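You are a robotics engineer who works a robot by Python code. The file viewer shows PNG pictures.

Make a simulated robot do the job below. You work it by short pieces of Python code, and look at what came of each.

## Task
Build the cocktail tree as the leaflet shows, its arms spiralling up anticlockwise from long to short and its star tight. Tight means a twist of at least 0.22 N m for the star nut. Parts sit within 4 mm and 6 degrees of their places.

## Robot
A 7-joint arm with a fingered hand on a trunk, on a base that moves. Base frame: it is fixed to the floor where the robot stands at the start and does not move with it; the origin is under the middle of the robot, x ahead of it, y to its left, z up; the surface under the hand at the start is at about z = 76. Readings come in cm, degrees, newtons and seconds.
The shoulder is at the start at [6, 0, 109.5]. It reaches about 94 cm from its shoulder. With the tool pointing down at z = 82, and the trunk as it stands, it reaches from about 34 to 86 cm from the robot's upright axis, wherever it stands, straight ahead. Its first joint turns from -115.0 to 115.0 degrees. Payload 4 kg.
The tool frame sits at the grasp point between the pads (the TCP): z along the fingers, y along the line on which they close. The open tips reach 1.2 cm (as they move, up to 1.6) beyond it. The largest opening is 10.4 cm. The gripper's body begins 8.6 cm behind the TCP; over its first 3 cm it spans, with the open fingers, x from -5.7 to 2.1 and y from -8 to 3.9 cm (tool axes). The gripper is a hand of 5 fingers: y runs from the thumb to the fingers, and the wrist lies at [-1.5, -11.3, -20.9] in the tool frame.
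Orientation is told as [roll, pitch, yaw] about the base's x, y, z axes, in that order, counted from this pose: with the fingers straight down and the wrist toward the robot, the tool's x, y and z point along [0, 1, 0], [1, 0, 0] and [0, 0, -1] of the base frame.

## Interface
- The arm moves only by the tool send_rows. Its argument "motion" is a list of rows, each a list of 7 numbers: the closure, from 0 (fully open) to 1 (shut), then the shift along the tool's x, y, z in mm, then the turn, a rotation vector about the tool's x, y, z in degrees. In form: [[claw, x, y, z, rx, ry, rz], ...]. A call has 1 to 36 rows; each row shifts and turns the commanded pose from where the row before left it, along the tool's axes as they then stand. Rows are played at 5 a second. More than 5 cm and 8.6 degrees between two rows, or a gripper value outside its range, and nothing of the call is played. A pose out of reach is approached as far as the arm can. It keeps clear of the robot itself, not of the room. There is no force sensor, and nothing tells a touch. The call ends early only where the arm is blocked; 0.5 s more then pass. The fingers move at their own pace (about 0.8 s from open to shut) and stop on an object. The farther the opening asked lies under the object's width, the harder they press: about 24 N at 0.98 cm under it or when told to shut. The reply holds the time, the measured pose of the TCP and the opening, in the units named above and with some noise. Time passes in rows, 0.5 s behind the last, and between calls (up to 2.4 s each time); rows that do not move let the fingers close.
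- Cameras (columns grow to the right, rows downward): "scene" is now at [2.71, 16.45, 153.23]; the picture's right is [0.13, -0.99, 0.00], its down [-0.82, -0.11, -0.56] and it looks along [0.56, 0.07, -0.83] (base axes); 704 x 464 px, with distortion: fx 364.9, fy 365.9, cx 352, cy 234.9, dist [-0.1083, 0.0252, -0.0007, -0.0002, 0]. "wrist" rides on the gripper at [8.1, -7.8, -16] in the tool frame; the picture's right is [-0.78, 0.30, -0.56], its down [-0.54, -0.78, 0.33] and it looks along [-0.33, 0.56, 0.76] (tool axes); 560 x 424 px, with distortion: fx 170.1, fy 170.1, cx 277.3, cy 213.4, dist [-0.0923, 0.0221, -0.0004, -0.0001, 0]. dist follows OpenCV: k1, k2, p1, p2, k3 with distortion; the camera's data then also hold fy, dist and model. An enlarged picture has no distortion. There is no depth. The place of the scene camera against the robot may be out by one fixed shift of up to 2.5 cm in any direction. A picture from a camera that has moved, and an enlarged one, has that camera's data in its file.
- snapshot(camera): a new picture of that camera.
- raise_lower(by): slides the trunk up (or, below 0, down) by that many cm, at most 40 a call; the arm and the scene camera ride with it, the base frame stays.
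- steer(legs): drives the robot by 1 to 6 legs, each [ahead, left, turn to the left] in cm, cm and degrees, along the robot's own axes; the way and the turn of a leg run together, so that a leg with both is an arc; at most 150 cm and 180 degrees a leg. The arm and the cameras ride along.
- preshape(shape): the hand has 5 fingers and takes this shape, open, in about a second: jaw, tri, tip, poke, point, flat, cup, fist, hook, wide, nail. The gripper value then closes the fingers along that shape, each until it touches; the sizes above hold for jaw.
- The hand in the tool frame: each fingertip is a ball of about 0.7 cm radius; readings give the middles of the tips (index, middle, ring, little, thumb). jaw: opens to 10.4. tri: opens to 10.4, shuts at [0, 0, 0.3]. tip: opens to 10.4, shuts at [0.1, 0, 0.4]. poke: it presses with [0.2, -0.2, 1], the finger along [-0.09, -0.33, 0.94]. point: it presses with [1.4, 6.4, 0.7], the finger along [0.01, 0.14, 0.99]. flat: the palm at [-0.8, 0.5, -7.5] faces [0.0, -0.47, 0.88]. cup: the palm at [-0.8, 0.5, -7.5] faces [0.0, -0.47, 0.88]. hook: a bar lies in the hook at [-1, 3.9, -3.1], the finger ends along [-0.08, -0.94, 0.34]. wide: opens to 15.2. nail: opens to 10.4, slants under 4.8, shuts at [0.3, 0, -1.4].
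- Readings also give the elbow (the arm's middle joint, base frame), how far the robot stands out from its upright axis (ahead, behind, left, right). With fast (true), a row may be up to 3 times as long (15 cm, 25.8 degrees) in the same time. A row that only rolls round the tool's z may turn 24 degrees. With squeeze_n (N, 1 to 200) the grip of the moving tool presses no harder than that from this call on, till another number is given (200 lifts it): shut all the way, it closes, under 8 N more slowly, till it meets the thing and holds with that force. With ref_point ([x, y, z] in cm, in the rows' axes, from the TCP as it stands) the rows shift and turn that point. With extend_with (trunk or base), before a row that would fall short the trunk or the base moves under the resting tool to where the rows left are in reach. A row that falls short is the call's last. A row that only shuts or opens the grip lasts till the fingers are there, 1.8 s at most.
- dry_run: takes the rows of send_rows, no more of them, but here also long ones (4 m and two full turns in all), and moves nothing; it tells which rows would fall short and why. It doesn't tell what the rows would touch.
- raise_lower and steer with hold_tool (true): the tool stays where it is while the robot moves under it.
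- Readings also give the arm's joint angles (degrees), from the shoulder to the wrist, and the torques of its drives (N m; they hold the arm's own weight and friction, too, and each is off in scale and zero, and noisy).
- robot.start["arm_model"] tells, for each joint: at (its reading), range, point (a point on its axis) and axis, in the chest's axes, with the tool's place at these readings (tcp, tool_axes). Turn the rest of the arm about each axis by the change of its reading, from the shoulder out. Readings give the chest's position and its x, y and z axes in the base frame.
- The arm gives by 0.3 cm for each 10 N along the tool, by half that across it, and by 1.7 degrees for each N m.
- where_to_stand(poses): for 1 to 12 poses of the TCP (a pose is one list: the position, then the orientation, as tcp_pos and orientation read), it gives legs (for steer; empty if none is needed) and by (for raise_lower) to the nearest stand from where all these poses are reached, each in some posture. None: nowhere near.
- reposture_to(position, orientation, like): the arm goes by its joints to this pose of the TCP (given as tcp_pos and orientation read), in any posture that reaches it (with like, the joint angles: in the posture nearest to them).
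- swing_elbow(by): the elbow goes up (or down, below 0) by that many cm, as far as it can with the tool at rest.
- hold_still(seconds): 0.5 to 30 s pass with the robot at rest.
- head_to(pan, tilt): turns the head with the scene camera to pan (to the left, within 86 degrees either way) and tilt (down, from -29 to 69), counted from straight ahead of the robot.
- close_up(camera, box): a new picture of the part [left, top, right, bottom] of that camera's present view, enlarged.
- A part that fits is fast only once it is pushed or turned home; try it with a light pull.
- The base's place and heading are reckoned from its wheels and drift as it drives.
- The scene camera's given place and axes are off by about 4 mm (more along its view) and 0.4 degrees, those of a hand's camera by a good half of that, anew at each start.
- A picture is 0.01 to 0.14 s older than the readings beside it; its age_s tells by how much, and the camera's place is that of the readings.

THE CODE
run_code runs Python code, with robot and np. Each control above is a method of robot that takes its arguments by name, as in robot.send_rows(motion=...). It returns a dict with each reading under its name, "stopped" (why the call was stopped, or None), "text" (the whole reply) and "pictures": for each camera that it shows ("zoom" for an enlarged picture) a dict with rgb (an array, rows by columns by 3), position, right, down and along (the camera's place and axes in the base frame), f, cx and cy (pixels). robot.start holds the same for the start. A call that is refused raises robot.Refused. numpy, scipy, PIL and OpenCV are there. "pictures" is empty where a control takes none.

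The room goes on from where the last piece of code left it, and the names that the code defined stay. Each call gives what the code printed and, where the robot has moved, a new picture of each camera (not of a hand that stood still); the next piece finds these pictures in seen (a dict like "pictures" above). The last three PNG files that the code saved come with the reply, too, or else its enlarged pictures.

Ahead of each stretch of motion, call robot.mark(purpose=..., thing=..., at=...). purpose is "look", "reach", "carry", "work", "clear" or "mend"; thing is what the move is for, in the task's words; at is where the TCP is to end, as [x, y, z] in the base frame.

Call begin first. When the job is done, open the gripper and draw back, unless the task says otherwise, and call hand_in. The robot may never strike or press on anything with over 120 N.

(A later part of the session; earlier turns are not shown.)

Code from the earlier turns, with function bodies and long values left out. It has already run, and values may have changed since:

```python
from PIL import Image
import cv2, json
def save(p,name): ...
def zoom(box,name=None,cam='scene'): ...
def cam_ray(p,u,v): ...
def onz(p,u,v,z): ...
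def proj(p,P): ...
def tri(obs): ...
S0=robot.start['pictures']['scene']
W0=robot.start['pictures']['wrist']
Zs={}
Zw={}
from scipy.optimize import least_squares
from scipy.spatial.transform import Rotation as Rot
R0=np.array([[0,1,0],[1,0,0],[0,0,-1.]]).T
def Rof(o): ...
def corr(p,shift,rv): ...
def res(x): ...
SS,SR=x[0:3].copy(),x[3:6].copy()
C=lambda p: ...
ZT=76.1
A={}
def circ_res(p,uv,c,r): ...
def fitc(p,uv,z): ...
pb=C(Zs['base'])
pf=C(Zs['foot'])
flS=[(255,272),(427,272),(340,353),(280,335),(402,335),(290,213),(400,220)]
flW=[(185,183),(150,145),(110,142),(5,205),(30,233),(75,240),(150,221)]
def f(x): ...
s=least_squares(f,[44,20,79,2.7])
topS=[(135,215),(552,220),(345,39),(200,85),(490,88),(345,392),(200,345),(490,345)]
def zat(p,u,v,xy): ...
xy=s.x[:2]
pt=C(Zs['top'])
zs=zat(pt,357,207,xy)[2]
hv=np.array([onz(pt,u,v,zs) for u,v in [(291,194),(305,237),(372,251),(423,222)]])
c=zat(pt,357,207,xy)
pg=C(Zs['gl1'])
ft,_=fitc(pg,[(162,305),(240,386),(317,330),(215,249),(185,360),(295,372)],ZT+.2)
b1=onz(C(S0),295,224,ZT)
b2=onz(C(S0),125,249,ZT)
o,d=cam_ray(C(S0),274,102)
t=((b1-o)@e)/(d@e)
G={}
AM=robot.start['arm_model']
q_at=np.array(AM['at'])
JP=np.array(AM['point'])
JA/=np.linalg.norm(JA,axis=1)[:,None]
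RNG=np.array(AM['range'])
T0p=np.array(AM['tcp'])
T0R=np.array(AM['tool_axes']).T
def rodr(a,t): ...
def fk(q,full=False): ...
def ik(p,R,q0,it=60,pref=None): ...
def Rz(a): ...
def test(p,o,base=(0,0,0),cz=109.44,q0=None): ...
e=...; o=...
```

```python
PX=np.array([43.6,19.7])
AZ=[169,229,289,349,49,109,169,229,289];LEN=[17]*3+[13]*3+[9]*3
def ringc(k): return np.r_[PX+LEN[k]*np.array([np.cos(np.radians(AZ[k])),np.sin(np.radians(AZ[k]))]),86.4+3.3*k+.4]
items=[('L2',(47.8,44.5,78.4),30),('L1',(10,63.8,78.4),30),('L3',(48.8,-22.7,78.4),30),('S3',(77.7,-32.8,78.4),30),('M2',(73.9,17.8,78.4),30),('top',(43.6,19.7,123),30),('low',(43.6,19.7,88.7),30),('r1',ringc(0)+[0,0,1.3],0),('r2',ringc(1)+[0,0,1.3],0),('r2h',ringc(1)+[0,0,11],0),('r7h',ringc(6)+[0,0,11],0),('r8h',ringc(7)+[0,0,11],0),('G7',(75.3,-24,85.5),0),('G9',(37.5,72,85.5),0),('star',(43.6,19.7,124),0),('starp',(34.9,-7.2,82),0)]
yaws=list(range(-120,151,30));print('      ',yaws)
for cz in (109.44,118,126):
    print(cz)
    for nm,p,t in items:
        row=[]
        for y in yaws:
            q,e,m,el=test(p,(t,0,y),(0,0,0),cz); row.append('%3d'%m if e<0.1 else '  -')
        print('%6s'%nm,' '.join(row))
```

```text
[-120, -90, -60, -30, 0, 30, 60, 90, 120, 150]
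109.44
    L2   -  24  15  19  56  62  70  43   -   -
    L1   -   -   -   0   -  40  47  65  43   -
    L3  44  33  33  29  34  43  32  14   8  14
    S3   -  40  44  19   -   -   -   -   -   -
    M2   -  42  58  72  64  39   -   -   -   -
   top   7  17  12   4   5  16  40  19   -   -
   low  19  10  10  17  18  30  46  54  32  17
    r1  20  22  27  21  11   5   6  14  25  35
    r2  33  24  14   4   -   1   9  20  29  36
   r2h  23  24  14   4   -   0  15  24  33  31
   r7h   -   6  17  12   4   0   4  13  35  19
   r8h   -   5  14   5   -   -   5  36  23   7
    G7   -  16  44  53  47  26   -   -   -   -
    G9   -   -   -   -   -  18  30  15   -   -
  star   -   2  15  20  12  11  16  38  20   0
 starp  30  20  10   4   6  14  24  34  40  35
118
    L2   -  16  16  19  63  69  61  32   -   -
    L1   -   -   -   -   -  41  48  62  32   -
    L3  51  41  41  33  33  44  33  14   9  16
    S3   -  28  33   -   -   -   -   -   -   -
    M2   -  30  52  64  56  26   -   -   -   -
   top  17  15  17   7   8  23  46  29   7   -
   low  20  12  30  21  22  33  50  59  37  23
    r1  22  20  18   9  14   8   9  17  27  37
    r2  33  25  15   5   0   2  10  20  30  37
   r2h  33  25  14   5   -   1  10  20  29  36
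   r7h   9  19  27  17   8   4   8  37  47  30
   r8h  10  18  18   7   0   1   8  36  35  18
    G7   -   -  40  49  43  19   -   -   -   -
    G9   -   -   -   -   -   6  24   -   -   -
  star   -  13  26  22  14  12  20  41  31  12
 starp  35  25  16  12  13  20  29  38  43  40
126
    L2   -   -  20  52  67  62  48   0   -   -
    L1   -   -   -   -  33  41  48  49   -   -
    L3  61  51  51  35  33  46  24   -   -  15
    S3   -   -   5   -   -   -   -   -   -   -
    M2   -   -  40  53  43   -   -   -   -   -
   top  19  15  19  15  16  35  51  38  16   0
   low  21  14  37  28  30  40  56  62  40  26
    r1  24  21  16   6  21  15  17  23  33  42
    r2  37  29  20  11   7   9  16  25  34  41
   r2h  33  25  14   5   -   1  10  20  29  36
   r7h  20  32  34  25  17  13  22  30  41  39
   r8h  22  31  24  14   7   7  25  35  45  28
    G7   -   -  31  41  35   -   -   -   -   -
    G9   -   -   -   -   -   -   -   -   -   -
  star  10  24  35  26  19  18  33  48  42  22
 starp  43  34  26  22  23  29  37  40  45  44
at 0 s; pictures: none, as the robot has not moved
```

```python
from scipy.ndimage import gaussian_filter, map_coordinates, uniform_filter1d
r=robot.snapshot(camera='wrist'); print(r.keys(), r['text'][:300], r['pictures']['wrist']['position'])
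def eul(R): return Rot.from_matrix(R@R0.T).as_euler('xyz',degrees=True)
def circle(r,z,n=48,c=(0,0),a0=0,a1=360):
    a=np.radians(np.linspace(a0,a1,n,endpoint=False)+0.5*(a1-a0)/n)
    N=np.stack([np.cos(a),np.sin(a),0*a],1)
    return N*r+[c[0],c[1],z],np.stack([-np.sin(a),np.cos(a),0*a],1),N
def line(a,b,n):
    a=np.array(a,float);b=np.array(b,float);t=np.linspace(.1,.9,n)[:,None]
    return a+(b-a)*t,np.tile((b-a)/np.linalg.norm(b-a),(n,1))
DIM=dict(H=3.3,Rc=1.6,Ro=3.5,Ri=2.87,T=0.4,W=0.43,hx=1.18)
def arm_model(L,eye,D=DIM,hexa=True):
    """edges in the arm's frame (origin collar bottom centre, x to the ring); eye = camera in that frame"""
    P=[];Tn=[]
    def add(p,t,m=None):
        if m is not None: p=p[m];t=t[m]
        P.append(p);Tn.append(t)
    up=eye[2]>D['T']
    zt,zb=(D['T'],0) if up else (0,D['T'])
    p,t,n=circle(D['Ro'],zt,48,(L,0),-165,165); add(p,t)
    p,t,n=circle(D['Ro'],zb,48,(L,0),-165,165); v=eye-p; v/=np.linalg.norm(v,axis=1)[:,None]; add(p,t,(v*n).sum(1)>0.25)
    p,t,n=circle(D['Ri'],zt,48,(L,0)); add(p,t)
    p,t,n=circle(D['Ri'],zb,48,(L,0)); v=eye-p; v/=np.linalg.norm(v,axis=1)[:,None]; add(p,t,(v*n).sum(1)<-0.25)
    for s in(-1,1):
        add(*line((2.5,s*D['W'],zt),(L-D['Ro'],s*D['W'],zt),max(4,int(L-4))))
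    p,t,n=circle(D['Rc'],D['H']-.03,40); add(p,t)
    p,t,n=circle(D['Rc'],0.03,40,(0,0),25,335); v=eye-p; v/=np.linalg.norm(v,axis=1)[:,None]; add(p,t,(v*n).sum(1)>0.1)
    a0=np.arctan2(eye[1],eye[0]);da=np.arccos(D['Rc']/np.hypot(eye[0],eye[1])) if np.hypot(eye[0],eye[1])>2 else None
    if da is not None:
        for s in(-1,1):
            a=a0+s*da;q=D['Rc']*np.array([np.cos(a),np.sin(a)]); add(*line((*q,0.3),(*q,D['H']),10))
    if hexa:
        for k in range(6):
            a,b=np.radians([30+60*k,90+60*k]); add(*line((D['hx']*np.cos(a),D['hx']*np.sin(a),D['H']),(D['hx']*np.cos(b),D['hx']*np.sin(b),D['H']),6))
    return np.vstack(P),np.vstack(Tn)
def smooth_img(p,s=1.0):
    return np.stack([gaussian_filter(np.sqrt(p['rgb'][:,:,c].astype(float))*16,s) for c in range(3)],2)
def find_edges(p,img,P,T,w,thr=1.2):
    uv=np.atleast_2d(proj(p,P));t=np.atleast_2d(proj(p,P+0.01*T))-uv;t/=np.linalg.norm(t,axis=1)[:,None]+1e-12
    n=np.stack([-t[:,1],t[:,0]],1); s=np.arange(-w-1,w+1.01,0.5)
    val=0
    for o in(-1.5,0,1.5):
        X=uv[:,None,:]+n[:,None,:]*s[None,:,None]+o*t[:,None,:]
        val=val+np.stack([map_coordinates(img[:,:,c],[X[...,1],X[...,0]],order=1,mode='nearest') for c in range(3)],2)/3
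    g=np.linalg.norm(val[:,2:]-val[:,:-2],axis=2); s=s[1:-1]
    pk=(g[:,1:-1]>=g[:,:-2])&(g[:,1:-1]>g[:,2:])
    sc=np.sqrt(g[:,1:-1])*pk*np.exp(-0.5*(s[1:-1]/(0.8*w))**2); i=sc.argmax(1)+1; k=np.arange(len(i))
    a,b,c=g[k,i-1],g[k,i],g[k,i+1]; d=s[i]+0.5*np.clip(0.5*(a-c)/(a-2*b+c-1e-9),-1,1)
    H,W=img.shape[:2]; ok=(sc.max(1)>0)&(b>thr)&(uv[:,0]>3)&(uv[:,0]<W-4)&(uv[:,1]>3)&(uv[:,1]<H-4)
    return uv+n*d[:,None],n,ok
def edgefit(views,model,x0,sig,ws=(12,8,5,3,2,2),prior=None):
    """model(x,i,ref)->(cam,P,T); ref = x at which visibility is decided"""
    x=np.array(x0,float);x0=np.array(x0 if prior is None else prior,float);sig=np.array(sig,float);imgs=[smooth_img(p) for p in views]
    for w in ws:
        ref=x.copy();ob=[find_edges(*(lambda c,P,T:(c,imgs[i],P,T))(*model(x,i,ref)),w) for i in range(len(views))]
        def f(x):
            r=[]
            for i,(q,n,ok) in enumerate(ob):
                c,P,T=model(x,i,ref); e=((np.atleast_2d(proj(c,P))-q)*n).sum(1)[ok]; k=max(0.7,w/4)
                r.append(np.sign(e)*k*np.sqrt(np.log1p((e/k)**2)))
            return np.concatenate(r+[(x-x0)/sig])
        s=least_squares(f,x,x_scale=sig,max_nfev=12);x=s.x
    info=[]
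    for i,(q,n,ok) in enumerate(ob):
        c,P,T=model(x,i,ref); e=((np.atleast_2d(proj(c,P))-q)*n).sum(1); info.append((int((ok&(abs(e)<1)).sum()),len(e)))
    return x,info
def overlay(p,c,P,name=None,col=(0,255,0)):
    im=np.ascontiguousarray(np.clip(p['rgb']*1.3,0,255).astype(np.uint8))
    for q in np.atleast_2d(proj(c,P)):
        if abs(q).max()<3000: cv2.circle(im,(int(round(q[0]*8)),int(round(q[1]*8))),8,col,-1,cv2.LINE_AA,3)
    if name: Image.fromarray(im).save(name)
    return im
def place(P,T,pos,R): return P@R.T+pos,T@R.T
# fit arm dimensions on two arms
def mk(x): return dict(H=x[3],Rc=x[4],Ro=x[5],Ri=x[6],T=x[7],W=x[8],hx=x[9])
for key,nm in [('a1','L1'),('r','M3'),('far','M2'),('a2','S2')]:
    v=Zs[key];c=C(v);c0,r0=A[nm];L=dict(L=17,M=13,S=9)[nm[0]]
    def model(x,i,ref):
        pos=np.r_[x[:2],x[10]];R=Rz(x[2]); P,T=arm_model(L,Rz(ref[2]).T@(c['position']-np.r_[ref[:2],ref[10]]),mk(x)); return (c,*place(P,T,pos,R))
    x0=[c0[0],c0[1],np.degrees(np.arctan2(*(r0-c0)[1::-1])),3.3,1.6,3.5,2.87,.4,.43,1.18,ZT]
    x,info=edgefit([v],model,x0,[1,1,5,.3,.1,.1,.1,.1,.1,.1,1],ws=(6,4,3,2,2));print(nm,x,info)
    if nm in('L1','M3'): overlay(v,*model(x,0,x)[:2],name='l_%s.png'%nm)
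```

```text
dict_keys(['stopped', 'text', 'taken', 'pictures']) taken [ 44.68   0.24 119.  ]
L1 [ 10.04  63.93 -71.11   3.46   1.58   3.55   2.91   0.08   0.46   1.18  75.65] [(233, 258)]
M3 [ 38.   -19.57 -70.57   3.37   1.61   3.5    2.87   0.47   0.48   1.18  76.09] [(242, 263)]
M2 [ 73.5   17.82 107.94   3.39   1.61   3.5    2.88   0.47   0.49   1.18  76.31] [(243, 264)]
S2 [ 27.14  45.13 -73.7    3.5    1.56   3.55   2.92   0.07   0.41   1.18  75.59] [(227, 243)]
at 0 s; pictures: l_L1.png, l_M3.png
```

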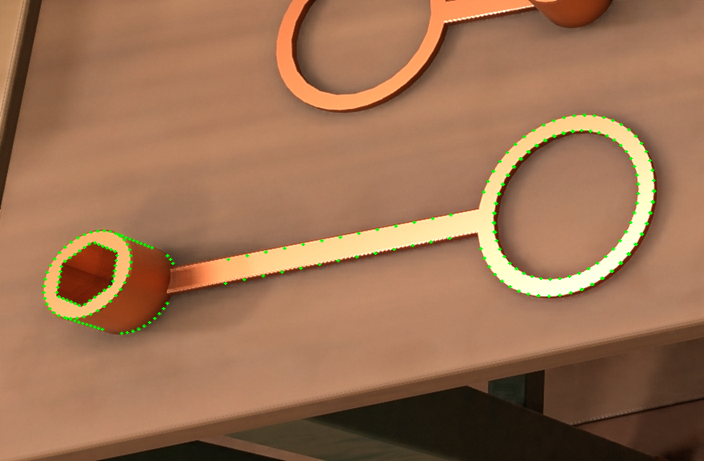

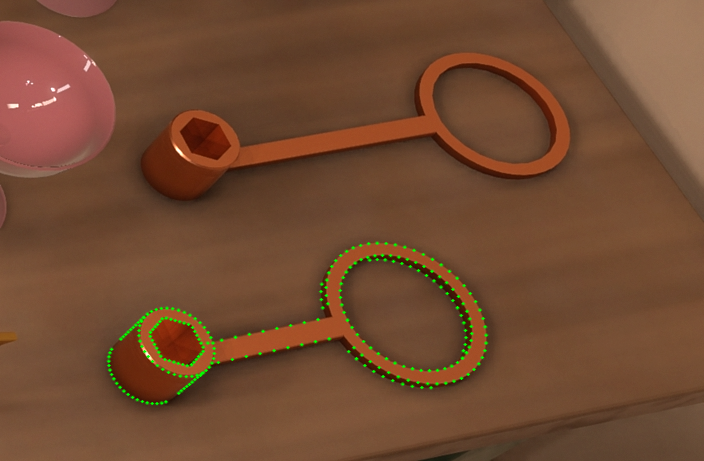

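```python
DIM.update(H=3.4,Rc=1.6,Ro=3.5,Ri=2.88,T=0.47,W=0.48,hx=1.18)
ST=dict(last=robot.start,c=0.0,cmd=None)
def upd(r,show=True):
    ST['last']=r
    if show: print('t',r['time'],'tcp',r['tcp_pos'],r['orientation'],'gap',r['finger_gap'],'stop',r['stopped'],'\n q',r['joint angles'],'elbow',r['elbow'],'chest',r['chest position'],'\n tips',r['fingertips'],'tq',r['joint torques'])
    return r
def cur(): r=ST['last']; return np.array(r['tcp_pos'],float),np.array(r['orientation'],float)
def clo(gap): return float(np.clip(1-gap/10.4,0,1))
def traj(wps,start=None,Ts=0.6,w=36.):
    """wps: (pos, euler, closure or None, speed cm/s) or ('wait',s). Returns poses every 0.2 s, corners blended."""
    p,o=cur() if start is None else start
    X=[np.r_[p,o,ST['c']]];T=[0.]
    for wp in wps:
        if isinstance(wp[0],str): X.append(X[-1].copy());T.append(T[-1]+wp[1]);continue
        q,e,c,v=wp[:4]; x=np.r_[q,e if e is not None else X[-1][3:6],X[-1][6] if c is None else c]
        x[5]=X[-1][5]+((x[5]-X[-1][5]+180)%360-180)
        ang=np.degrees(Rot.from_matrix(Rof(x[3:6])@Rof(X[-1][3:6]).T).magnitude())
        T.append(T[-1]+max(np.linalg.norm(x[:3]-X[-1][:3])/v,ang/w,abs(x[6]-X[-1][6])*0.8,0.02));X.append(x)
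    X=np.array(X);T=np.array(T); n=int(np.ceil((T[-1]+Ts)/0.2-1e-6)); T=T*(n*0.2-Ts)/T[-1]
    out=[]
    for k in range(n+1):
        tt=np.linspace(k*0.2-Ts,k*0.2,31); out.append([np.interp(tt,T,X[:,j]).mean() for j in range(7)])
    return np.array(out)
def rows_of(tr):
    rows=[]
    for a,b in zip(tr[:-1],tr[1:]):
        Ra,Rb=Rof(a[3:6]),Rof(b[3:6])
        rows.append([float(np.clip(b[6],0,1))]+[float(x) for x in 10*Ra.T@(b[:3]-a[:3])]+[float(x) for x in np.degrees(Rot.from_matrix(Ra.T@Rb).as_rotvec())])
    return rows
def play(tr,**kw):
    rows=rows_of(tr); assert len(rows)<=36,len(rows)
    r=robot.send_rows(motion=rows,**kw); ST['c']=rows[-1][0]; ST['cmd']=tr[-1]; upd(r)
    print(' off aim',np.array(r['tcp_pos'])-tr[-1][:3],(np.array(r['orientation'])-tr[-1][3:6]+180)%360-180); return r
def dry(tr):
    r=robot.dry_run(motion=rows_of(tr)); print(len(tr)-1,'rows:',r['text']); return r
robot.mark(purpose='reach',thing='first long arm',at=[52.3,-7.9,112])
r=upd(robot.raise_lower(by=9))
r=upd(robot.preshape(shape='tri'))
print(r['text'])
```

```text
t 1.6 tcp [52.25, -7.95, 112.03] [-0.2, 0.1, 0.0] gap 10.34 stop None 
 q [50.5, 15.2, 40.3, 112.5, -3.6, 19.7, -11.4] elbow [11.51, -7.51, 152.04] chest [0.08, -0.07, 118.51] 
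 tips [[0.64, 5.81, 0.32], [-1.09, 5.91, 0.43], [-2.76, 5.82, -0.02], [-4.29, 5.76, -1.93], [-0.09, -5.95, 0.17]] tq [0.83, -14.3, 0.6, -6.18, 0.06, -0.73, 0.17]
t 2.5 tcp [52.37, -7.87, 112.05] [-0.1, 0.1, 0.0] gap 10.19 stop None 
 q [50.6, 15.1, 40.4, 112.4, -3.5, 19.8, -11.4] elbow [11.9, -7.08, 152.5] chest [0.08, -0.06, 118.48] 
 tips [[0.86, 5.77, 0.34], [-0.88, 5.9, 0.41], [-2.54, -0.7, -5.15], [-3.64, -0.91, -5.72], [-0.09, -5.95, 0.17]] tq [0.82, -14.72, 0.43, -6.39, 0.05, -0.7, 0.14]
time: 2.5
tcp_pos: [52.37, -7.87, 112.05]
orientation: [-0.1, 0.1, 0.0]
finger_gap: 10.19
shape: tri
fingertips: [[0.86, 5.77, 0.34], [-0.88, 5.9, 0.41], [-2.54, -0.7, -5.15], [-3.64, -0.91, -5.72], [-0.09, -5.95, 0.17]]
joint angles: [50.6, 15.1, 40.4, 112.4, -3.5, 19.8, -11.4]
joint torques: [0.82, -14.72, 0.43, -6.39, 0.05, -0.7, 0.14]
elbow: [11.9, -7.08, 152.5]
trunk travel left (down, up): [-76.5, 22.5]
robot x, y, heading: [-0.16, -0.07, 0.3]
stands out: [59.9, 27.6, 27.6, 27.6]
chest position: [0.08, -0.06, 118.48]
chest axes: [[1.0, 0.0, -0.001], [0.0, 1.0, -0.0002], [0.001, 0.0002, 1.0]]
head pan, tilt: [7.6, 55.6]
at 2 s; pictures: scene, wrist
```

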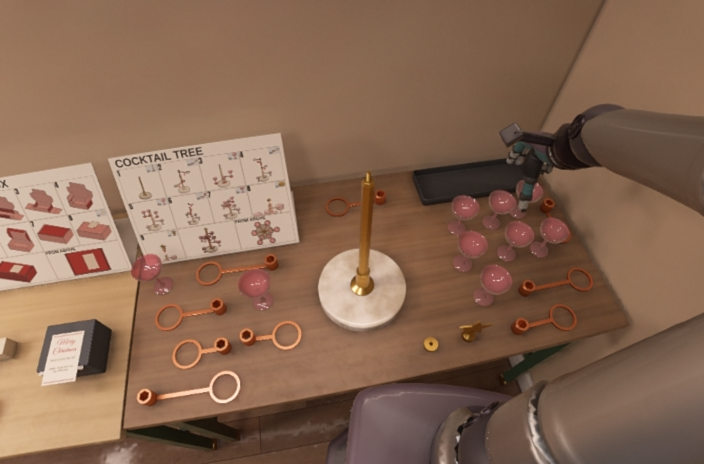

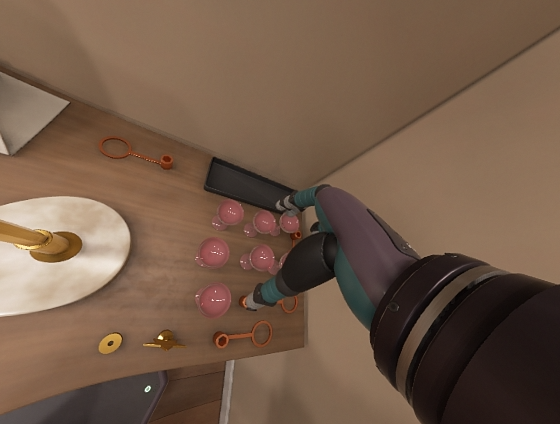

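```python
CAL=dict(scene=np.r_[SS,0,0,0],wrist=np.zeros(6))
def kind(p): return p['kind']
def CC(p,cal=None):
    """calibrated camera: scene shift in the base frame, wrist shift in camera axes, turns in camera axes"""
    k=p['kind'];x=(cal or CAL)[k];B=np.array([p['right'],p['down'],p['along']]).T
    U,_,Vt=np.linalg.svd(B);B=U@Vt
    q=dict(p);q['position']=np.array(p['position'])+(x[:3] if k=='scene' else B@x[:3])
    B=B@Rot.from_rotvec(np.radians(x[3:6])).as_matrix();q['right'],q['down'],q['along']=B.T
    return q
def snap(cam):
    p=robot.snapshot(camera=cam)['pictures'][cam];p['kind']=cam;return p
def zoom(box,name=None,cam='scene'):
    z=robot.close_up(camera=cam,box=[float(b) for b in box])['pictures']['zoom'];z['kind']=cam
    if name: save(z,name)
    return z
def zoom_on(cam,P,pad=1.25,name=None,full=None,minw=None):
    full=full or snap(cam);c=CC(full);P=np.atleast_2d(P)
    d=(P-c['position'])@c['along']
    if (d<=1).any() or (np.linalg.norm(P-c['position'],axis=1)/d).max()>3.2: return None
    uv=np.atleast_2d(proj(c,P));H,W=full['rgb'].shape[:2]
    m=(uv.max(0)+uv.min(0))/2;h=(uv.max(0)-uv.min(0))/2*pad;h=np.maximum(h,[W/14,H/14] if minw is None else minw)
    b=[max(0,m[0]-h[0]),max(0,m[1]-h[1]),min(W,m[0]+h[0]),min(H,m[1]+h[1])]
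    if b[2]-b[0]<20 or b[3]-b[1]<15: return None
    return zoom([round(x) for x in b],name,cam)
for d,k in((Zs,'scene'),(Zw,'wrist')):
    for v in d.values(): v['kind']=k
S0['kind']='scene';W0['kind']='wrist'
LL=dict(L=17,M=13,S=9)
AP={n:np.r_[c[:2],np.degrees(np.arctan2(*(r-c)[1::-1]))] for n,(c,r) in A.items()};AP['S3']=np.array([77.7,-32.8,-162.])
def arm_pts(n):
    a=AP[n];L=LL[n[0]];return np.array([[-2,-2,0],[-2,2,3.4],[-2,2,0],[-2,-2,3.4],[L+3.6,3.6,0],[L+3.6,-3.6,0],[L-3,3.6,0],[L-3,-3.6,0]])@Rz(a[2]).T+[a[0],a[1],ZT]
OBS=[]
def obs_arm(v,n,name=None,ws=(10,6,4,3,2,2),add=True):
    c=CC(v);L=LL[n[0]];cache={}
    def model(x,i,ref):
        key=tuple(ref)
        if key not in cache: cache[key]=arm_model(L,Rz(ref[2]).T@(c['position']-np.r_[ref[:2],ref[3]]))
        return (c,*place(*cache[key],np.r_[x[:2],x[3]],Rz(x[2])))
    x,info=edgefit([v],model,np.r_[AP[n],ZT],[1,1,5,.3],ws=ws)
    if name: overlay(v,*model(x,0,x)[:2],name=name)
    good=info[0][0]/info[0][1]
    if add and good>0.55:
        meta={k:b for k,b in v.items() if k!='rgb'}
        for lm,P in((n+'c',[0,0,3.4]),(n+'r',[L,0,.47])):
            OBS.append((meta,lm,proj(c,Rz(x[2])@P+np.r_[x[:2],x[3]])))
    return x,round(good,2)
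for key,n in [('a1','L1'),('a3','L2'),('a3','M1'),('a2','S1'),('a2','S2'),('far','M2'),('r','M3'),('r','L3')]: print('s0',n,*obs_arm(Zs[key],n))
for key,n in [('far','M2'),('r','M3'),('r','L3')]: print('w0',n,*obs_arm(Zw[key],n))
def survey(cams=('scene','wrist'),names=None):
    out={}
    for cam in cams:
        full=snap(cam)
        for n in names or AP:
            v=zoom_on(cam,arm_pts(n),full=full)
            if v is None: continue
            out[cam,n]=v;print(cam,n,*obs_arm(v,n))
    return out
V1=survey()
im=np.hstack([V1['wrist','M2']['rgb'],V1['wrist','M3']['rgb']]);Image.fromarray(im).resize((560,212)).save('l1.png')
```

```text
s0 L1 [ 10.14  63.64 -71.52  76.38] 0.89
s0 L2 [ 47.66  44.44 106.38  76.51] 0.98
s0 M1 [ 33.46  54.4  108.33  76.53] 0.97
s0 S1 [ 24.11  50.22 108.21  76.44] 0.9
s0 S2 [ 27.13  45.01 -75.    76.28] 0.89
s0 M2 [ 73.63  17.89 107.83  76.45] 0.9
s0 M3 [ 38.11 -19.47 -70.56  76.13] 0.92
s0 L3 [ 48.84 -22.5  -71.89  76.11] 0.91
w0 M2 [ 73.66  17.76 107.97  75.92] 0.98
w0 M3 [ 38.   -19.55 -70.71  76.06] 0.94
w0 L3 [ 48.72 -22.6  -72.09  76.  ] 0.78
scene L1 [ 10.16  63.67 -71.53  76.38] 0.89
scene L2 [ 47.66  44.47 106.4   76.52] 0.95
scene M1 [ 33.47  54.43 108.34  76.54] 0.9
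scene S1 [ 24.11  50.21 108.22  76.5 ] 0.84
scene S2 [ 27.13  45.03 -74.99  76.3 ] 0.81
scene M2 [ 73.68  17.94 107.89  76.41] 0.93
scene M3 [ 38.12 -19.43 -70.57  76.14] 0.9
scene L3 [ 48.85 -22.46 -71.88  76.08] 0.91
scene S3 [  77.62  -32.64 -162.23   76.22] 0.8
wrist M2 [ 73.7   17.66 108.05  76.11] 0.99
wrist M3 [ 38.09 -19.69 -70.63  76.21] 0.94
wrist L3 [ 48.78 -22.69 -71.93  76.19] 0.58
wrist S3 [  77.73  -33.07 -163.18   75.95] 0.45
at 2 s; pictures: l1.png
```

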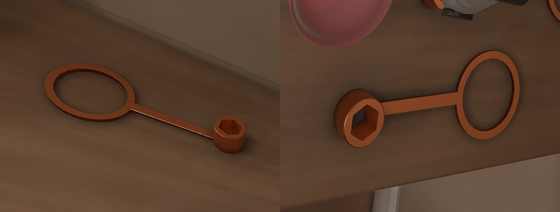

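```python
from scipy.spatial import cKDTree
def caps(a,b,r0,r1=None,n=None):
    a=np.array(a,float);b=np.array(b,float);r1=r0 if r1 is None else r1
    n=n or max(2,int(np.linalg.norm(b-a)/(0.7*min(r0,r1)))+1);t=np.linspace(0,1,n)[:,None]
    return np.c_[a+(b-a)*t,r0+(r1-r0)*t]
def hand_spheres(g,shape='tri'):
    S=[];h=g/2+.7
    fx={'tri':[.86,-.88],'tip':[.15],'jaw':[.6,-1.1,-2.75,-4.3]}[shape]
    for i,x in enumerate(fx):
        mx=[1.2,-.8,-2.8,-4.8][i];z=[.35,.4,0,-1.5][i]
        S+=[caps((x,h,z),(.5*x+.5*mx,4.2+g*.22,-4.0),.72,.95),caps((.5*x+.5*mx,4.2+g*.22,-4.0),(mx,2.6,-8.2),.95,1.15)]
    for i in range(len(fx),4):
        mx=[1.2,-.8,-2.8,-4.8][i];z=[0,-2.1,-2.7,-3.8][i]
        S+=[caps((mx,2.6,-8.2),(mx,3.0,z),1.0),caps((mx,3.0,z),(mx*.9,0,z-.5),.9),caps((mx*.9,0,z-.5),(mx*.85,-.8,-5.4),.8)]
    S+=[caps((0,-h,.25),(0,-3.2-.25*g,-3),.75,1.05),caps((0,-3.2-.25*g,-3),(0,-3.6-.15*g,-6.5),1.05,1.5),caps((0,-3.6-.15*g,-6.5),(0,-4.5,-10.5),1.5,2.1)]
    for x in(0,-1.8,-3.6): S.append(caps((x,1.6,-9.5),(x,-5.5,-12),2.1,2.2))
    S.append(caps((-1.5,-5.5,-13.2),(-1.5,-11.3,-20.9),4.0,5.0))
    S.append(caps((8.4,-8.4,-16.8),(2,-9.5,-17.5),2.6,1.5))
    return np.vstack(S)
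def cyl(c,r,z0,z1,st=.5):
    return np.vstack([circle(r,z,max(6,int(2*np.pi*r/st)),c[:2])[0] for z in np.linspace(z0,z1,max(2,int((z1-z0)/st)+1))])
GPROF=[(2.55,0.1),(1.5,.3),(.4,1),(.4,3),(.4,5),(.6,6.6),(1.6,7.1),(2.4,7.7),(3.0,8.4),(3.5,9.2),(3.75,10.1)]
def glass_cloud(foot): return np.vstack([circle(r,foot[2]+z,max(6,int(r*12)),foot[:2])[0] for r,z in GPROF])
def arm_cloud(pos,az,L,collar=True):
    P=[circle(3.2,.25,40,(L,0))[0],line((1,0,.25),(L-2.5,0,.25),int(L*2))[0]]
    if collar:P.append(cyl((0,0),1.6,0,3.4))
    return np.vstack(P)@Rz(az).T+pos
WORLD={}
WORLD['post']=np.vstack([cyl(PX,1.16,79,117),cyl(PX,.4,117,119.3),cyl(PX,1.6,79,86.4)])
WORLD['marble']=np.vstack([circle(r,79.2,int(r*10)+4,PX)[0] for r in np.arange(1,10.7,.8)])
for n in G: WORLD[n]=glass_cloud(np.r_[G[n][:2],ZT])
for n in AP: WORLD[n]=arm_cloud(np.r_[AP[n][:2],ZT],AP[n][2],LL[n[0]])
lb1=np.array([55.7,38.9,76.1]);le=np.array([-.305,.952,0]);lu=np.array([67.4,42.6,104.4])-lb1
WORLD['leaflet']=np.array([lb1+le*a+lu*b for a in np.arange(0,90,.7) for b in np.linspace(0,1,45)])
tn=np.array([.949,.315,0]);te=np.array([-.315,.949,0])
WORLD['wallB']=np.array([np.array([79.3,35.1,0])+te*a+[0,0,z] for a in np.arange(-80,80,1.5) for z in np.arange(76,170,1.5)])
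WORLD['wallR']=np.array([np.array([48.9,-49.5,0])+tn*a+[0,0,z] for a in np.arange(-60,62,1.5) for z in np.arange(70,170,1.5)])
WORLD['star']=np.vstack([line((34.0,-3.0,82.9),(35.8,-11.6,82.9),20)[0],line((34.9,-7.2,76),(34.9,-7.2,86.8),20)[0],line((34.3,-4.6,78.6),(35.1,-8.3,84),10)[0],line((35.5,-9.8,78.6),(34.7,-6.1,84),10)[0],cyl((34.9,-7.2),1.7,76,77.5)])
WORLD['cap']=cyl((31.6,1.9),1.6,76.1,77)
def clear(tr,shape='tri',skip=(),held=None,arm=True,top=5,q0=None,show=True,sub=2):
    """least distances of hand, forearm and held thing (points in the tool frame) along a path"""
    tr=np.atleast_2d(tr)
    if len(tr)>1: tr=np.array([np.interp(np.arange(0,len(tr)-1+1e-6,1/sub),np.arange(len(tr)),tr[:,j]) for j in range(7)]).T
    trees={k:cKDTree(v) for k,v in WORLD.items() if k not in skip};best={}
    L=ST['last'];cp=np.array(L['chest position']);cR=np.array(L['chest axes']).T;q=np.array(L['joint angles'] if q0 is None else q0);worst=(99,0)
    for i,x in enumerate(tr):
        R=Rof(x[3:6]);S=hand_spheres(10.4*(1-x[6]),shape);S=np.c_[S[:,:3]@R.T+x[:3],S[:,3]];parts={'hand':S}
        if arm:
            q,e=ik_near(cR.T@(x[:3]-cp),cR.T@R,q);pts=fk(q,True)[2]@cR.T+cp
            parts['fore']=caps(pts[5],pts[3],5.0,6.5);m=np.minimum(q-RNG[:,0],RNG[:,1]-q).min()-10*e*(e>.2)
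            if m<worst[0]: worst=(round(m,1),i/sub)
        if held is not None: parts['held']=np.c_[held@R.T+x[:3],np.zeros(len(held))]
        for pn,S in parts.items():
            ds={k:(t.query(S[:,:3])[0]-S[:,3]).min() for k,t in trees.items()}
            if pn!='held': ds['table']=np.where((S[:,:3]@tn)>23.5,S[:,2]-S[:,3]-ZT,99).min()
            for k,d in ds.items():
                if d<best.get((pn,k),(99,))[0]: best[pn,k]=(d,i/sub)
    o=sorted(best.items(),key=lambda a:a[1][0])[:top]
    if show: print('clear:',', '.join('%s-%s %.1f@%g'%(*k,*v) for k,v in o),'| joint margin',worst,'q end',q.round(0))
    return o
def ik_near(p,R,q0):
    q=np.array(q0,float)
    for k in range(8):
        pp,RR,pts,ax=fk(q,True);e=np.r_[p-pp,20*Rot.from_matrix(R@RR.T).as_rotvec()]
        J=np.vstack([np.cross(ax,pp-pts).T,20*ax.T]);Jp=J.T@np.linalg.inv(J@J.T+0.5*np.eye(6));dq=Jp@e
        if k<2: dq+=(np.eye(7)-Jp@J)@(-0.08*((q-RNG.mean(1))/(RNG[:,1]-RNG[:,0])*2)**5)
        n=np.abs(dq).max()
        if n>.3:dq*=.3/n
        q=np.clip(q+np.degrees(dq),RNG[:,0],RNG[:,1])
    pp,RR=fk(q);return q,np.linalg.norm(p-pp)+20*Rot.from_matrix(R@RR.T).magnitude()
for yaw in(-10,0,10,20):
    clear([47.66,44.45,78.5,30,0,yaw,clo(5.6)],skip=('L2',),q0=test((47.7,44.5,78.5),(30,0,yaw),cz=118.5)[0])
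o=(30,0,8)
tr=traj([((48,4,126),(8,0,0),None,22),((45,28,127),(22,0,4),clo(6),22),((46.5,41,112),o,clo(5.6),22),((47.6,43,88),o,None,18)])
clear(tr);dry(tr);
```

```text
clear: hand-G8 0.7@0, hand-table 0.9@0, hand-leaflet 2.5@0, fore-G8 6.4@0, hand-marble 6.5@0 | joint margin (np.float64(56.9), 0.0) q end [-55.  73.  -5.  88.  40. -27.  33.]
clear: hand-table 0.9@0, hand-G8 1.8@0, hand-leaflet 2.4@0, hand-marble 6.8@0, fore-post 7.1@0 | joint margin (np.float64(63.3), 0.0) q end [-47.  73.   1.  89.  22. -28.  33.]
clear: hand-table 0.9@0, hand-leaflet 2.1@0, fore-post 2.4@0, hand-G8 2.8@0, hand-post 6.1@0 | joint margin (np.float64(63.9), 0.0) q end [-36.  73.   9.  88.   6. -27.  28.]
clear: fore-post -1.6@0, hand-table 0.9@0, hand-leaflet 1.6@0, hand-G8 3.8@0, hand-post 4.0@0 | joint margin (np.float64(65.9), 0.0) q end [-26.  76.  19.  86.  -7. -23.  22.]
clear: fore-post -1.7@25, hand-G8 3.0@25, hand-post 4.8@20, hand-leaflet 6.4@25, hand-L2 7.3@25 | joint margin (np.float64(6.9), 8.0) q end [  -3.   77.   54.   98. -143.   40.  142.]
25 rows: would fall short: row 16, 17, 18, 19, 20, 21, 22, 23, 24, 25 (row 16: joint 1, 2, 3 at its end (1 is at the shoulder); short by 3.0 cm and 1.0 degrees; another posture of the arm reaches the last pose; with extend_with the robot looks for a place from which the rows are in reach)
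fingertips at the last pose, as now bent (base frame): [[53.1, 44.7, 88.3], [53.4, 43.3, 87.3], [47.4, 38.2, 91.3], [47.4, 37.0, 91.2], [41.6, 42.3, 87.9]]
at 2 s; pictures: scene, wrist
```

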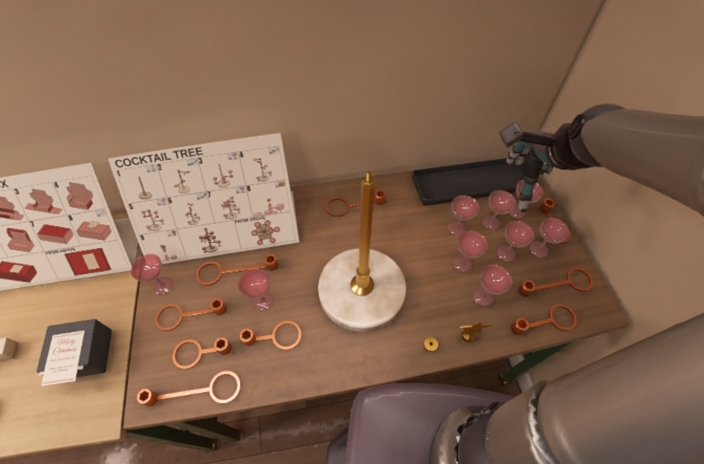

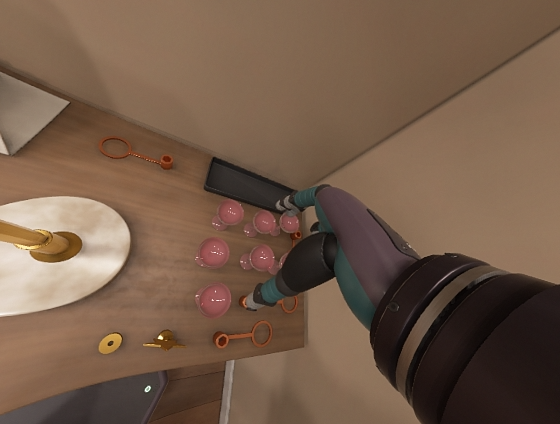

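```python
def simq(tr,q0,cp,null=0.0):
    q=np.array(q0,float);Q=[];E=[];err=0
    tr=np.array([np.interp(np.arange(0,len(tr)-1+1e-6,.5),np.arange(len(tr)),tr[:,j]) for j in range(7)]).T
    for x in tr:
        p=x[:3]-cp;R=Rof(x[3:6])
        for k in range(4):
            pp,RR,pts,ax=fk(q,True);e=np.r_[p-pp,20*Rot.from_matrix(R@RR.T).as_rotvec()]
            J=np.vstack([np.cross(ax,pp-pts).T,20*ax.T]);Jp=J.T@np.linalg.inv(J@J.T+0.5*np.eye(6));dq=Jp@e
            if k==0: dq+=(np.eye(7)-Jp@J)@(-null*((q-RNG.mean(1))/(RNG[:,1]-RNG[:,0])*2)**5)
            q=np.clip(q+np.degrees(dq),RNG[:,0],RNG[:,1])
        Q.append(q);E.append(pts[3]+cp);err=max(err,np.linalg.norm(e))
    return np.array(Q),np.array(E),err
seq=[[((50,6,125),(15,0,25),None,22),((46,28,125),(30,0,20),None,22),((46.5,42,115),(30,0,0),None,22),((47.6,44.4,78.5),(30,0,-2),None,18)],
[((46.5,42,112),(30,0,0),None,22),((45,34,124),(30,0,30),None,22),((43.6,19.7,123),(30,0,60),None,22)],[((43.6,19.7,88.8),None,None,22)],
[((47,13,100),None,None,22),((47,13,124),None,None,22),((35,35,124),(30,0,75),None,22),((10,63.7,100),(30,0,94),None,22),((10,63.7,78.5),None,None,22)],
[((15,58,105),None,None,22),((35,30,124),(30,0,50),None,22),((43.6,19.7,123),(30,0,35),None,22)],[((43.6,19.7,92),None,None,22)],
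[((47,10,100),None,None,22),((48.8,-22.5,95),(30,0,45),None,22),((48.8,-22.5,78.5),None,None,22)],[((48.8,-22.5,100),None,None,22),((45,10,124),None,None,22),((43.6,19.7,123),None,None,22)]]
for cz,bx in((126.5,0),(132,0),(122,-8)):
    print(cz,bx);q=np.array(ST['last']['joint angles']);s0=(np.array([52.3+bx,-7.9,112+cz-118.5]),np.zeros(3))
    for w in seq:
        tr=traj(w,s0);Q,E,err=simq(tr,q,np.array([bx,0,cz]));q=Q[-1];s0=(tr[-1,:3],tr[-1,3:6])
        print('  q2min %.0f margin %.0f err %.1f'%(Q[:,1].min(),np.minimum(Q-RNG[:,0],RNG[:,1]-Q).min(),err),q.round(0),E[-1].round(0))
```

```text
126.5 0
  q2min 15 margin 33 err 0.0 [-55.  86.  -9.  79.  20. -28.  49.] [ 26.  29. 129.]
  q2min 25 margin 43 err 0.0 [ 48.  53.  83. 101. -11.  51. -23.] [ 25. -21. 148.]
  q2min 53 margin 47 err 0.0 [ 36.  89.  53.  96. -30.  26. -41.] [ 34. -21. 127.]
  q2min 51 margin 47 err 0.0 [-48. 108.  60.  49. -27.  23. -31.] [ 28.  25. 116.]
  q2min 38 margin 35 err 0.0 [ 58.  40.  84. 114.  -7.  30.  -7.] [ 18. -19. 153.]
  q2min 40 margin 33 err 0.0 [ 36.  78.  46. 112. -26.  -3. -22.] [ 34. -20. 134.]
  q2min 73 margin 38 err 0.0 [ 62. 109.  59.  40. -30.  72. -76.] [ 22. -29. 115.]
  q2min 46 margin 38 err 0.0 [ 54.  46.  84. 109.  -9.  38. -13.] [ 21. -21. 151.]
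132 0
  q2min 15 margin 33 err 0.0 [-39.  95.  12.  70.  23. -35.  20.] [ 33.  22. 129.]
  q2min 32 margin 41 err 0.0 [ 44.  52.  72. 104.  -5.  45. -33.] [ 26. -19. 154.]
  q2min 52 margin 47 err 0.0 [ 32.  94.  48.  90. -21.  24. -53.] [ 35. -19. 130.]
  q2min 51 margin 35 err 0.0 [-54. 115.  61.  37. -18.  26. -43.] [ 25.  25. 117.]
  q2min 39 margin 32 err 0.0 [ 52.  41.  74. 117.  -0.  22. -17.] [ 20. -18. 158.]
  q2min 41 margin 33 err 0.0 [ 36.  87.  44. 106. -20.  -4. -35.] [ 34. -20. 134.]
  q2min 79 margin 22 err 0.0 [ 54. 116.  56.  24. -24.  76. -84.] [ 25. -26. 117.]
  q2min 48 margin 22 err 0.0 [ 50.  48.  75. 112.  -6.  31. -20.] [ 23. -20. 155.]
122 -8
  q2min 15 margin 33 err 0.0 [-53.  83. -18.  72.   3. -18.  67.] [ 19.  28. 126.]
  q2min 32 margin 50 err 0.0 [ 37.  53.  77.  80.  -9.  63. -25.] [ 20. -17. 143.]
  q2min 53 margin 52 err 0.0 [ 31.  86.  57.  82. -23.  38. -43.] [ 28. -18. 124.]
  q2min 52 margin 45 err 0.0 [-43. 104.  60.  47. -24.  32. -35.] [ 23.  23. 114.]
  q2min 39 margin 45 err 0.0 [46. 41. 76. 96. -4. 41. -9.] [ 14. -17. 149.]
  q2min 41 margin 48 err 0.0 [ 34.  75.  52. 100. -19.  11. -23.] [ 26. -19. 131.]
  q2min 71 margin 13 err 0.0 [ 44. 109.  60.  15. -22.  85. -77.] [ 22. -23. 111.]
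  q2min 47 margin 13 err 0.0 [ 43.  47.  76.  90.  -7.  50. -15.] [ 16. -17. 146.]
at 2 s; pictures: none, as the robot has not moved
```

```python
robot.mark(purpose='reach',thing='first long arm',at=[47.6,44.0,88])
r=upd(robot.raise_lower(by=8))
o=(30,0,-2)
tr=traj([((50,6,126),(15,0,25),None,22),((46,28,126),(30,0,20),clo(7),22),((46.5,42,116),(30,0,0),clo(5.6),22),((47.3,44.0,88),o,None,20)])
cl=clear(tr);d=dry(tr)
if 'fall short' not in d['text'] and cl[0][1][0]>1.5: play(tr)
```

```text
t 3.9 tcp [52.33, -7.98, 119.97] [-0.2, 0.1, 0.0] gap 10.19 stop None 
 q [50.7, 15.2, 40.6, 112.4, -3.8, 19.8, -11.2] elbow [11.92, -7.06, 160.05] chest [0.04, -0.02, 126.41] 
 tips [[0.86, 5.77, 0.34], [-0.88, 5.9, 0.41], [-2.46, -0.73, -5.44], [-3.66, -0.79, -6.22], [-0.01, -6.04, 0.2]] tq [0.94, -13.95, 0.54, -6.23, 0.11, -0.7, 0.14]
clear: hand-G8 2.5@24, hand-post 5.7@9.5, hand-leaflet 6.7@24, hand-L2 7.2@24, fore-post 8.4@19 | joint margin (np.float64(33.1), 2.0) q end [-59.  71. -14.  91.  15. -25.  55.]
24 rows: every row is in reach
fingertips at the last pose, as now bent (base frame): [[53.1, 44.9, 88.4], [53.1, 43.4, 87.4], [46.3, 39.3, 91.7], [46.2, 38.0, 91.8], [41.3, 44.5, 88.1]]
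t 10.2 tcp [47.22, 44.05, 88.15] [29.9, -0.1, -2.3] gap 5.63 stop None 
 q [-68.1, 73.8, -25.4, 92.4, 5.1, -24.0, 76.4] elbow [18.54, 31.25, 136.07] chest [0.18, 0.33, 126.6] 
 tips [[0.85, 3.5, 0.36], [-0.78, 3.59, 0.46], [-2.51, -0.66, -5.54], [-3.66, -0.79, -6.22], [-0.05, -3.6, 0.32]] tq [0.8, -29.91, -3.49, -2.31, 0.24, -0.76, 0.07]
 off aim [-0.08  0.05  0.15] [-0.1 -0.1 -0.3]
at 10 s; pictures: scene, wrist
```

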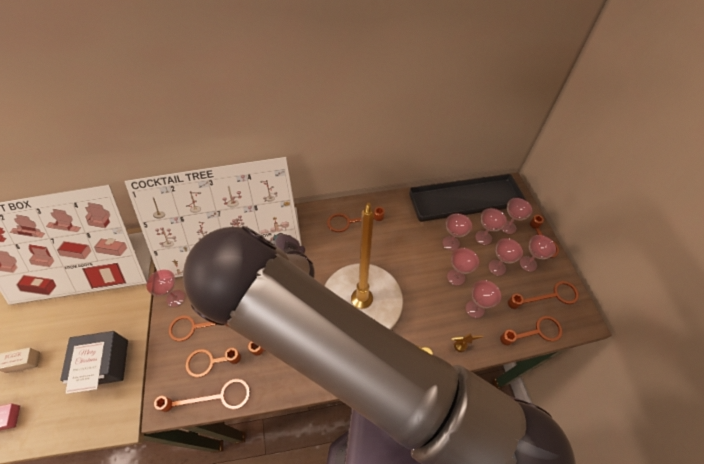

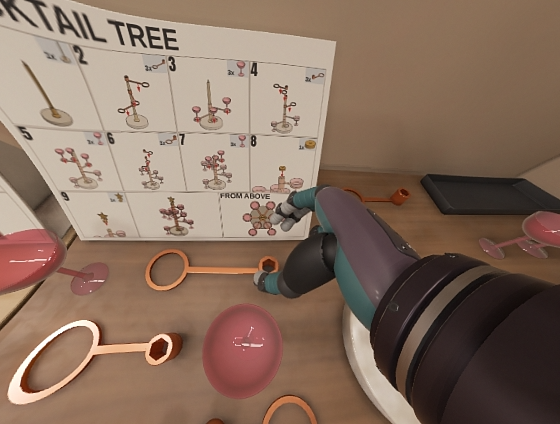

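```python
V2=survey(('wrist',),['L2','M1','M2'])
V2.update(survey(('scene',),['L1','S1','M2','M3','L3','S3']))
def BA(show=True,fixcal=False):
    names=sorted({o[1][:-1] for o in OBS if o[1][:-1] in AP});extra=sorted({o[1] for o in OBS if o[1][:-1] not in AP})
    n=len(names)
    def lm(x):
        d={}
        for i,k in enumerate(names):
            a=x[13+3*i:16+3*i];d[k+'c']=np.r_[a[:2],x[12]+3.4];d[k+'r']=np.r_[a[:2],x[12]+.47]+Rz(a[2])@[LL[k[0]],0,0]
        for i,k in enumerate(extra): d[k]=x[13+3*n+3*i:16+3*n+3*i]
        return d
    def f(x):
        cal=dict(scene=x[:6],wrist=x[6:12]);d=lm(x);r=[]
        for m,k,uv in OBS:
            c=CC(m,cal);dist=np.linalg.norm(d[k]-c['position']);r+=list((proj(c,d[k])-uv)/m['f']*dist/np.hypot(.05,dist*.0012))
        return np.r_[r,x[:3]/1.5,x[3:6]/.3,x[6:9]/.2,x[9:12]/.2,(x[12]-76)/.5]
    x0=np.r_[CAL['scene'],CAL['wrist'],ZT,np.concatenate([AP[k] for k in names]),np.concatenate([LM[k] for k in extra]) if extra else []]
    s=least_squares(f,x0,loss='soft_l1',f_scale=1.5);x=s.x
    CAL['scene']=x[:6];CAL['wrist']=x[6:12];globals()['ZT']=x[12]
    for i,k in enumerate(names): AP[k]=x[13+3*i:16+3*i]
    d=lm(x)
    for k in extra: LM[k]=d[k]
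    sd=np.sqrt(np.diag(np.linalg.inv(s.jac.T@s.jac)))
    print('cal',x[:13],'\n sd',sd[:13],'rms',np.sqrt(np.mean(s.fun**2)).round(2))
    if show: print({k:AP[k] for k in names},{k:LM[k] for k in extra})
LM={}
BA()
obs_arm(V2['wrist','L2'],'L2','l1.png',add=False)
zoom([50,50,330,250],'l2.png','wrist');
```

```text
wrist L2 [ 47.51  44.2  106.59  76.3 ] 0.87
wrist M1 [ 33.33  54.13 108.6   76.37] 0.82
wrist M2 [ 73.64  17.65 108.04  76.06] 0.65
scene L1 [ 10.18  63.69 -71.53  76.38] 0.88
scene S1 [ 24.14  50.26 108.23  76.48] 0.84
scene M2 [ 73.72  17.96 107.9   76.42] 0.93
scene M3 [ 38.13 -19.41 -70.55  76.12] 0.9
scene L3 [ 48.85 -22.42 -71.9   76.15] 0.9
scene S3 [  77.69  -32.65 -162.23   76.17] 0.78
cal [ 0.13  0.11 -0.8  -0.1   0.02 -0.21  0.29  0.09  0.01  0.04 -0.05 -0.11 76.16] 
 sd [0.29 0.26 0.14 0.11 0.11 0.05 0.16 0.19 0.17 0.12 0.1  0.06 0.16] rms 0.47
{'L1': array([  9.89,  63.02, -71.35]), 'L2': array([ 47.55,  43.96, 106.73]), 'L3': array([ 48.8 , -22.95, -71.84]), 'M1': array([ 33.29,  53.93, 108.78]), 'M2': array([ 73.62,  17.47, 108.19]), 'M3': array([ 38.07, -19.97, -70.49]), 'S1': array([ 23.92,  49.67, 108.47]), 'S2': array([ 26.9 ,  44.41, -74.82]), 'S3': array([  77.64,  -33.1 , -161.94])} {}
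at 10 s; pictures: l1.png, l2.png
```

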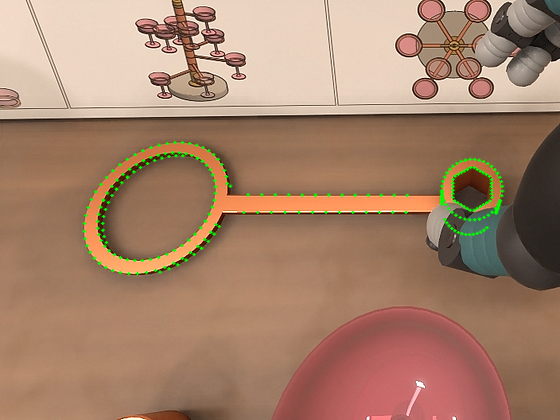

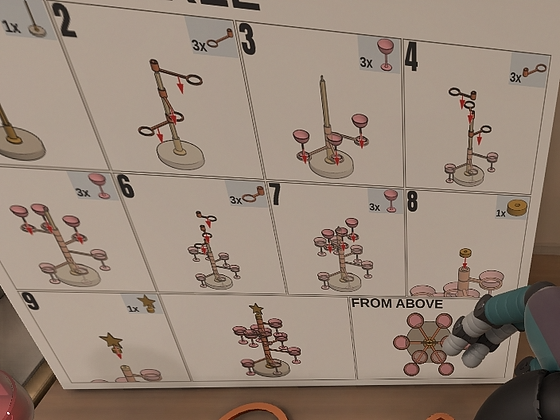

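```python
zoom([105,68,175,135],'l1.png','wrist');zoom([250,150,325,200],'l2.png','wrist');zoom([85,185,215,240],'l3.png','wrist');
```

```text
at 10 s; pictures: l1.png, l2.png, l3.png
```

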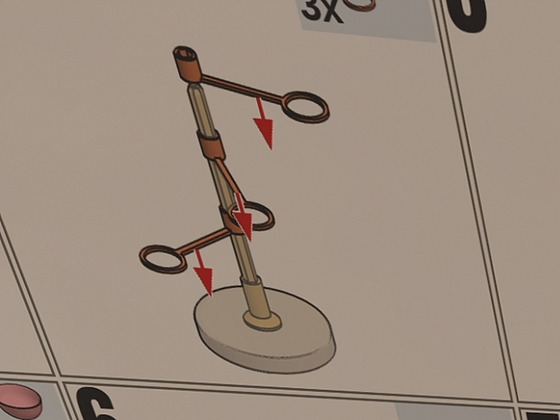

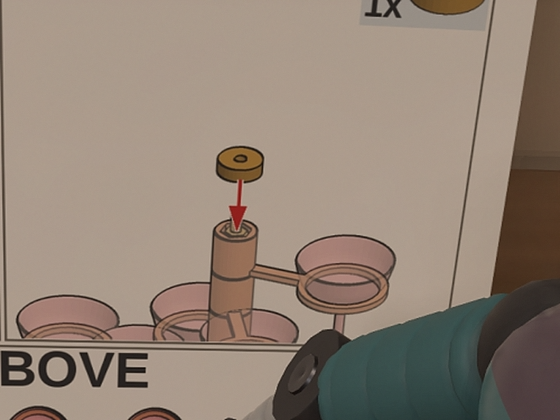

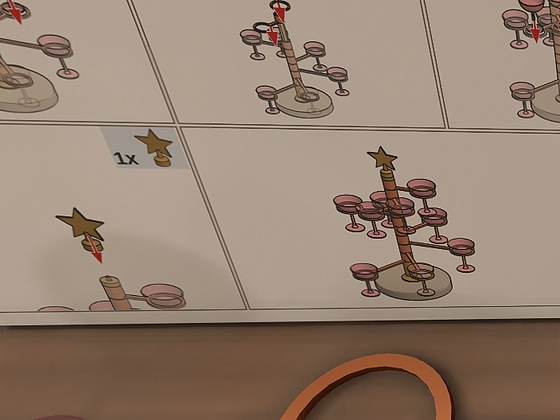

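```python
PX=np.array([43.55,19.25])
def refresh():
    for n in AP:
        if n in WORLD: WORLD[n]=arm_cloud(np.r_[AP[n][:2],ZT],AP[n][2],LL[n[0]])
WORLD['G8']=glass_cloud(np.r_[37.1,43.8,ZT]);refresh()
GP=np.array([0.03,0,0.37])
def collar_tcp(bottom,o,h=2.1): return np.array(bottom)+[0,0,h]-Rof(o)@GP
o=(30,0,-2);g=collar_tcp(np.r_[AP['L2'][:2],ZT],o);print(g)
robot.mark(purpose='reach',thing='first long arm',at=list(g))
tr=traj([(g+[0,0,3],o,None,14),(g,o,None,7)],Ts=.4)
clear(tr,skip=())
rows=rows_of(tr)
def play(tr,grip=None,**kw):
    rows=rows_of(tr) if tr is not None else []
    if grip is not None: rows+= [[rows[-1][0] if rows else ST['c'],0,0,0,0,0,0]]*(1 if rows else 0)+[[grip,0,0,0,0,0,0]]
    assert len(rows)<=36,len(rows)
    r=robot.send_rows(motion=rows,**kw); ST['c']=rows[-1][0]; upd(r)
    if tr is not None:
        ST['cmd']=tr[-1][:6].copy()
    print(' off aim',np.array(r['tcp_pos'])-ST['cmd'][:3],(np.array(r['orientation'])-ST['cmd'][3:6]+180)%360-180); return r
r=play(tr,grip=1.0)
zoom([215,170,345,330],'l1.png','wrist');
```

```text
[47.55 43.75 78.56]
clear: hand-table 0.9@7, hand-G8 1.1@3, hand-L2 1.2@5, hand-leaflet 2.8@7, hand-marble 6.4@7 | joint margin (np.float64(44.0), 0.0) q end [-65.  88. -23.  80.  12. -27.  73.]
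t 13.8 tcp [47.69, 43.95, 78.7] [30.4, 0.0, -1.7] gap 2.42 stop None 
 q [-66.5, 88.4, -24.9, 81.0, 9.3, -26.9, 76.8] elbow [19.71, 31.98, 127.14] chest [0.12, 0.32, 126.39] 
 tips [[0.9, 1.94, 0.42], [-0.89, 1.79, 0.49], [-2.52, -0.69, -5.82], [-3.57, -0.72, -6.48], [-0.05, -2.13, 0.33]] tq [0.67, -29.27, -3.92, -1.86, 0.34, -0.72, 0.06]
 off aim [0.14 0.2  0.14] [0.4 0.  0.3]
at 14 s; pictures: scene, wrist, l1.png
```

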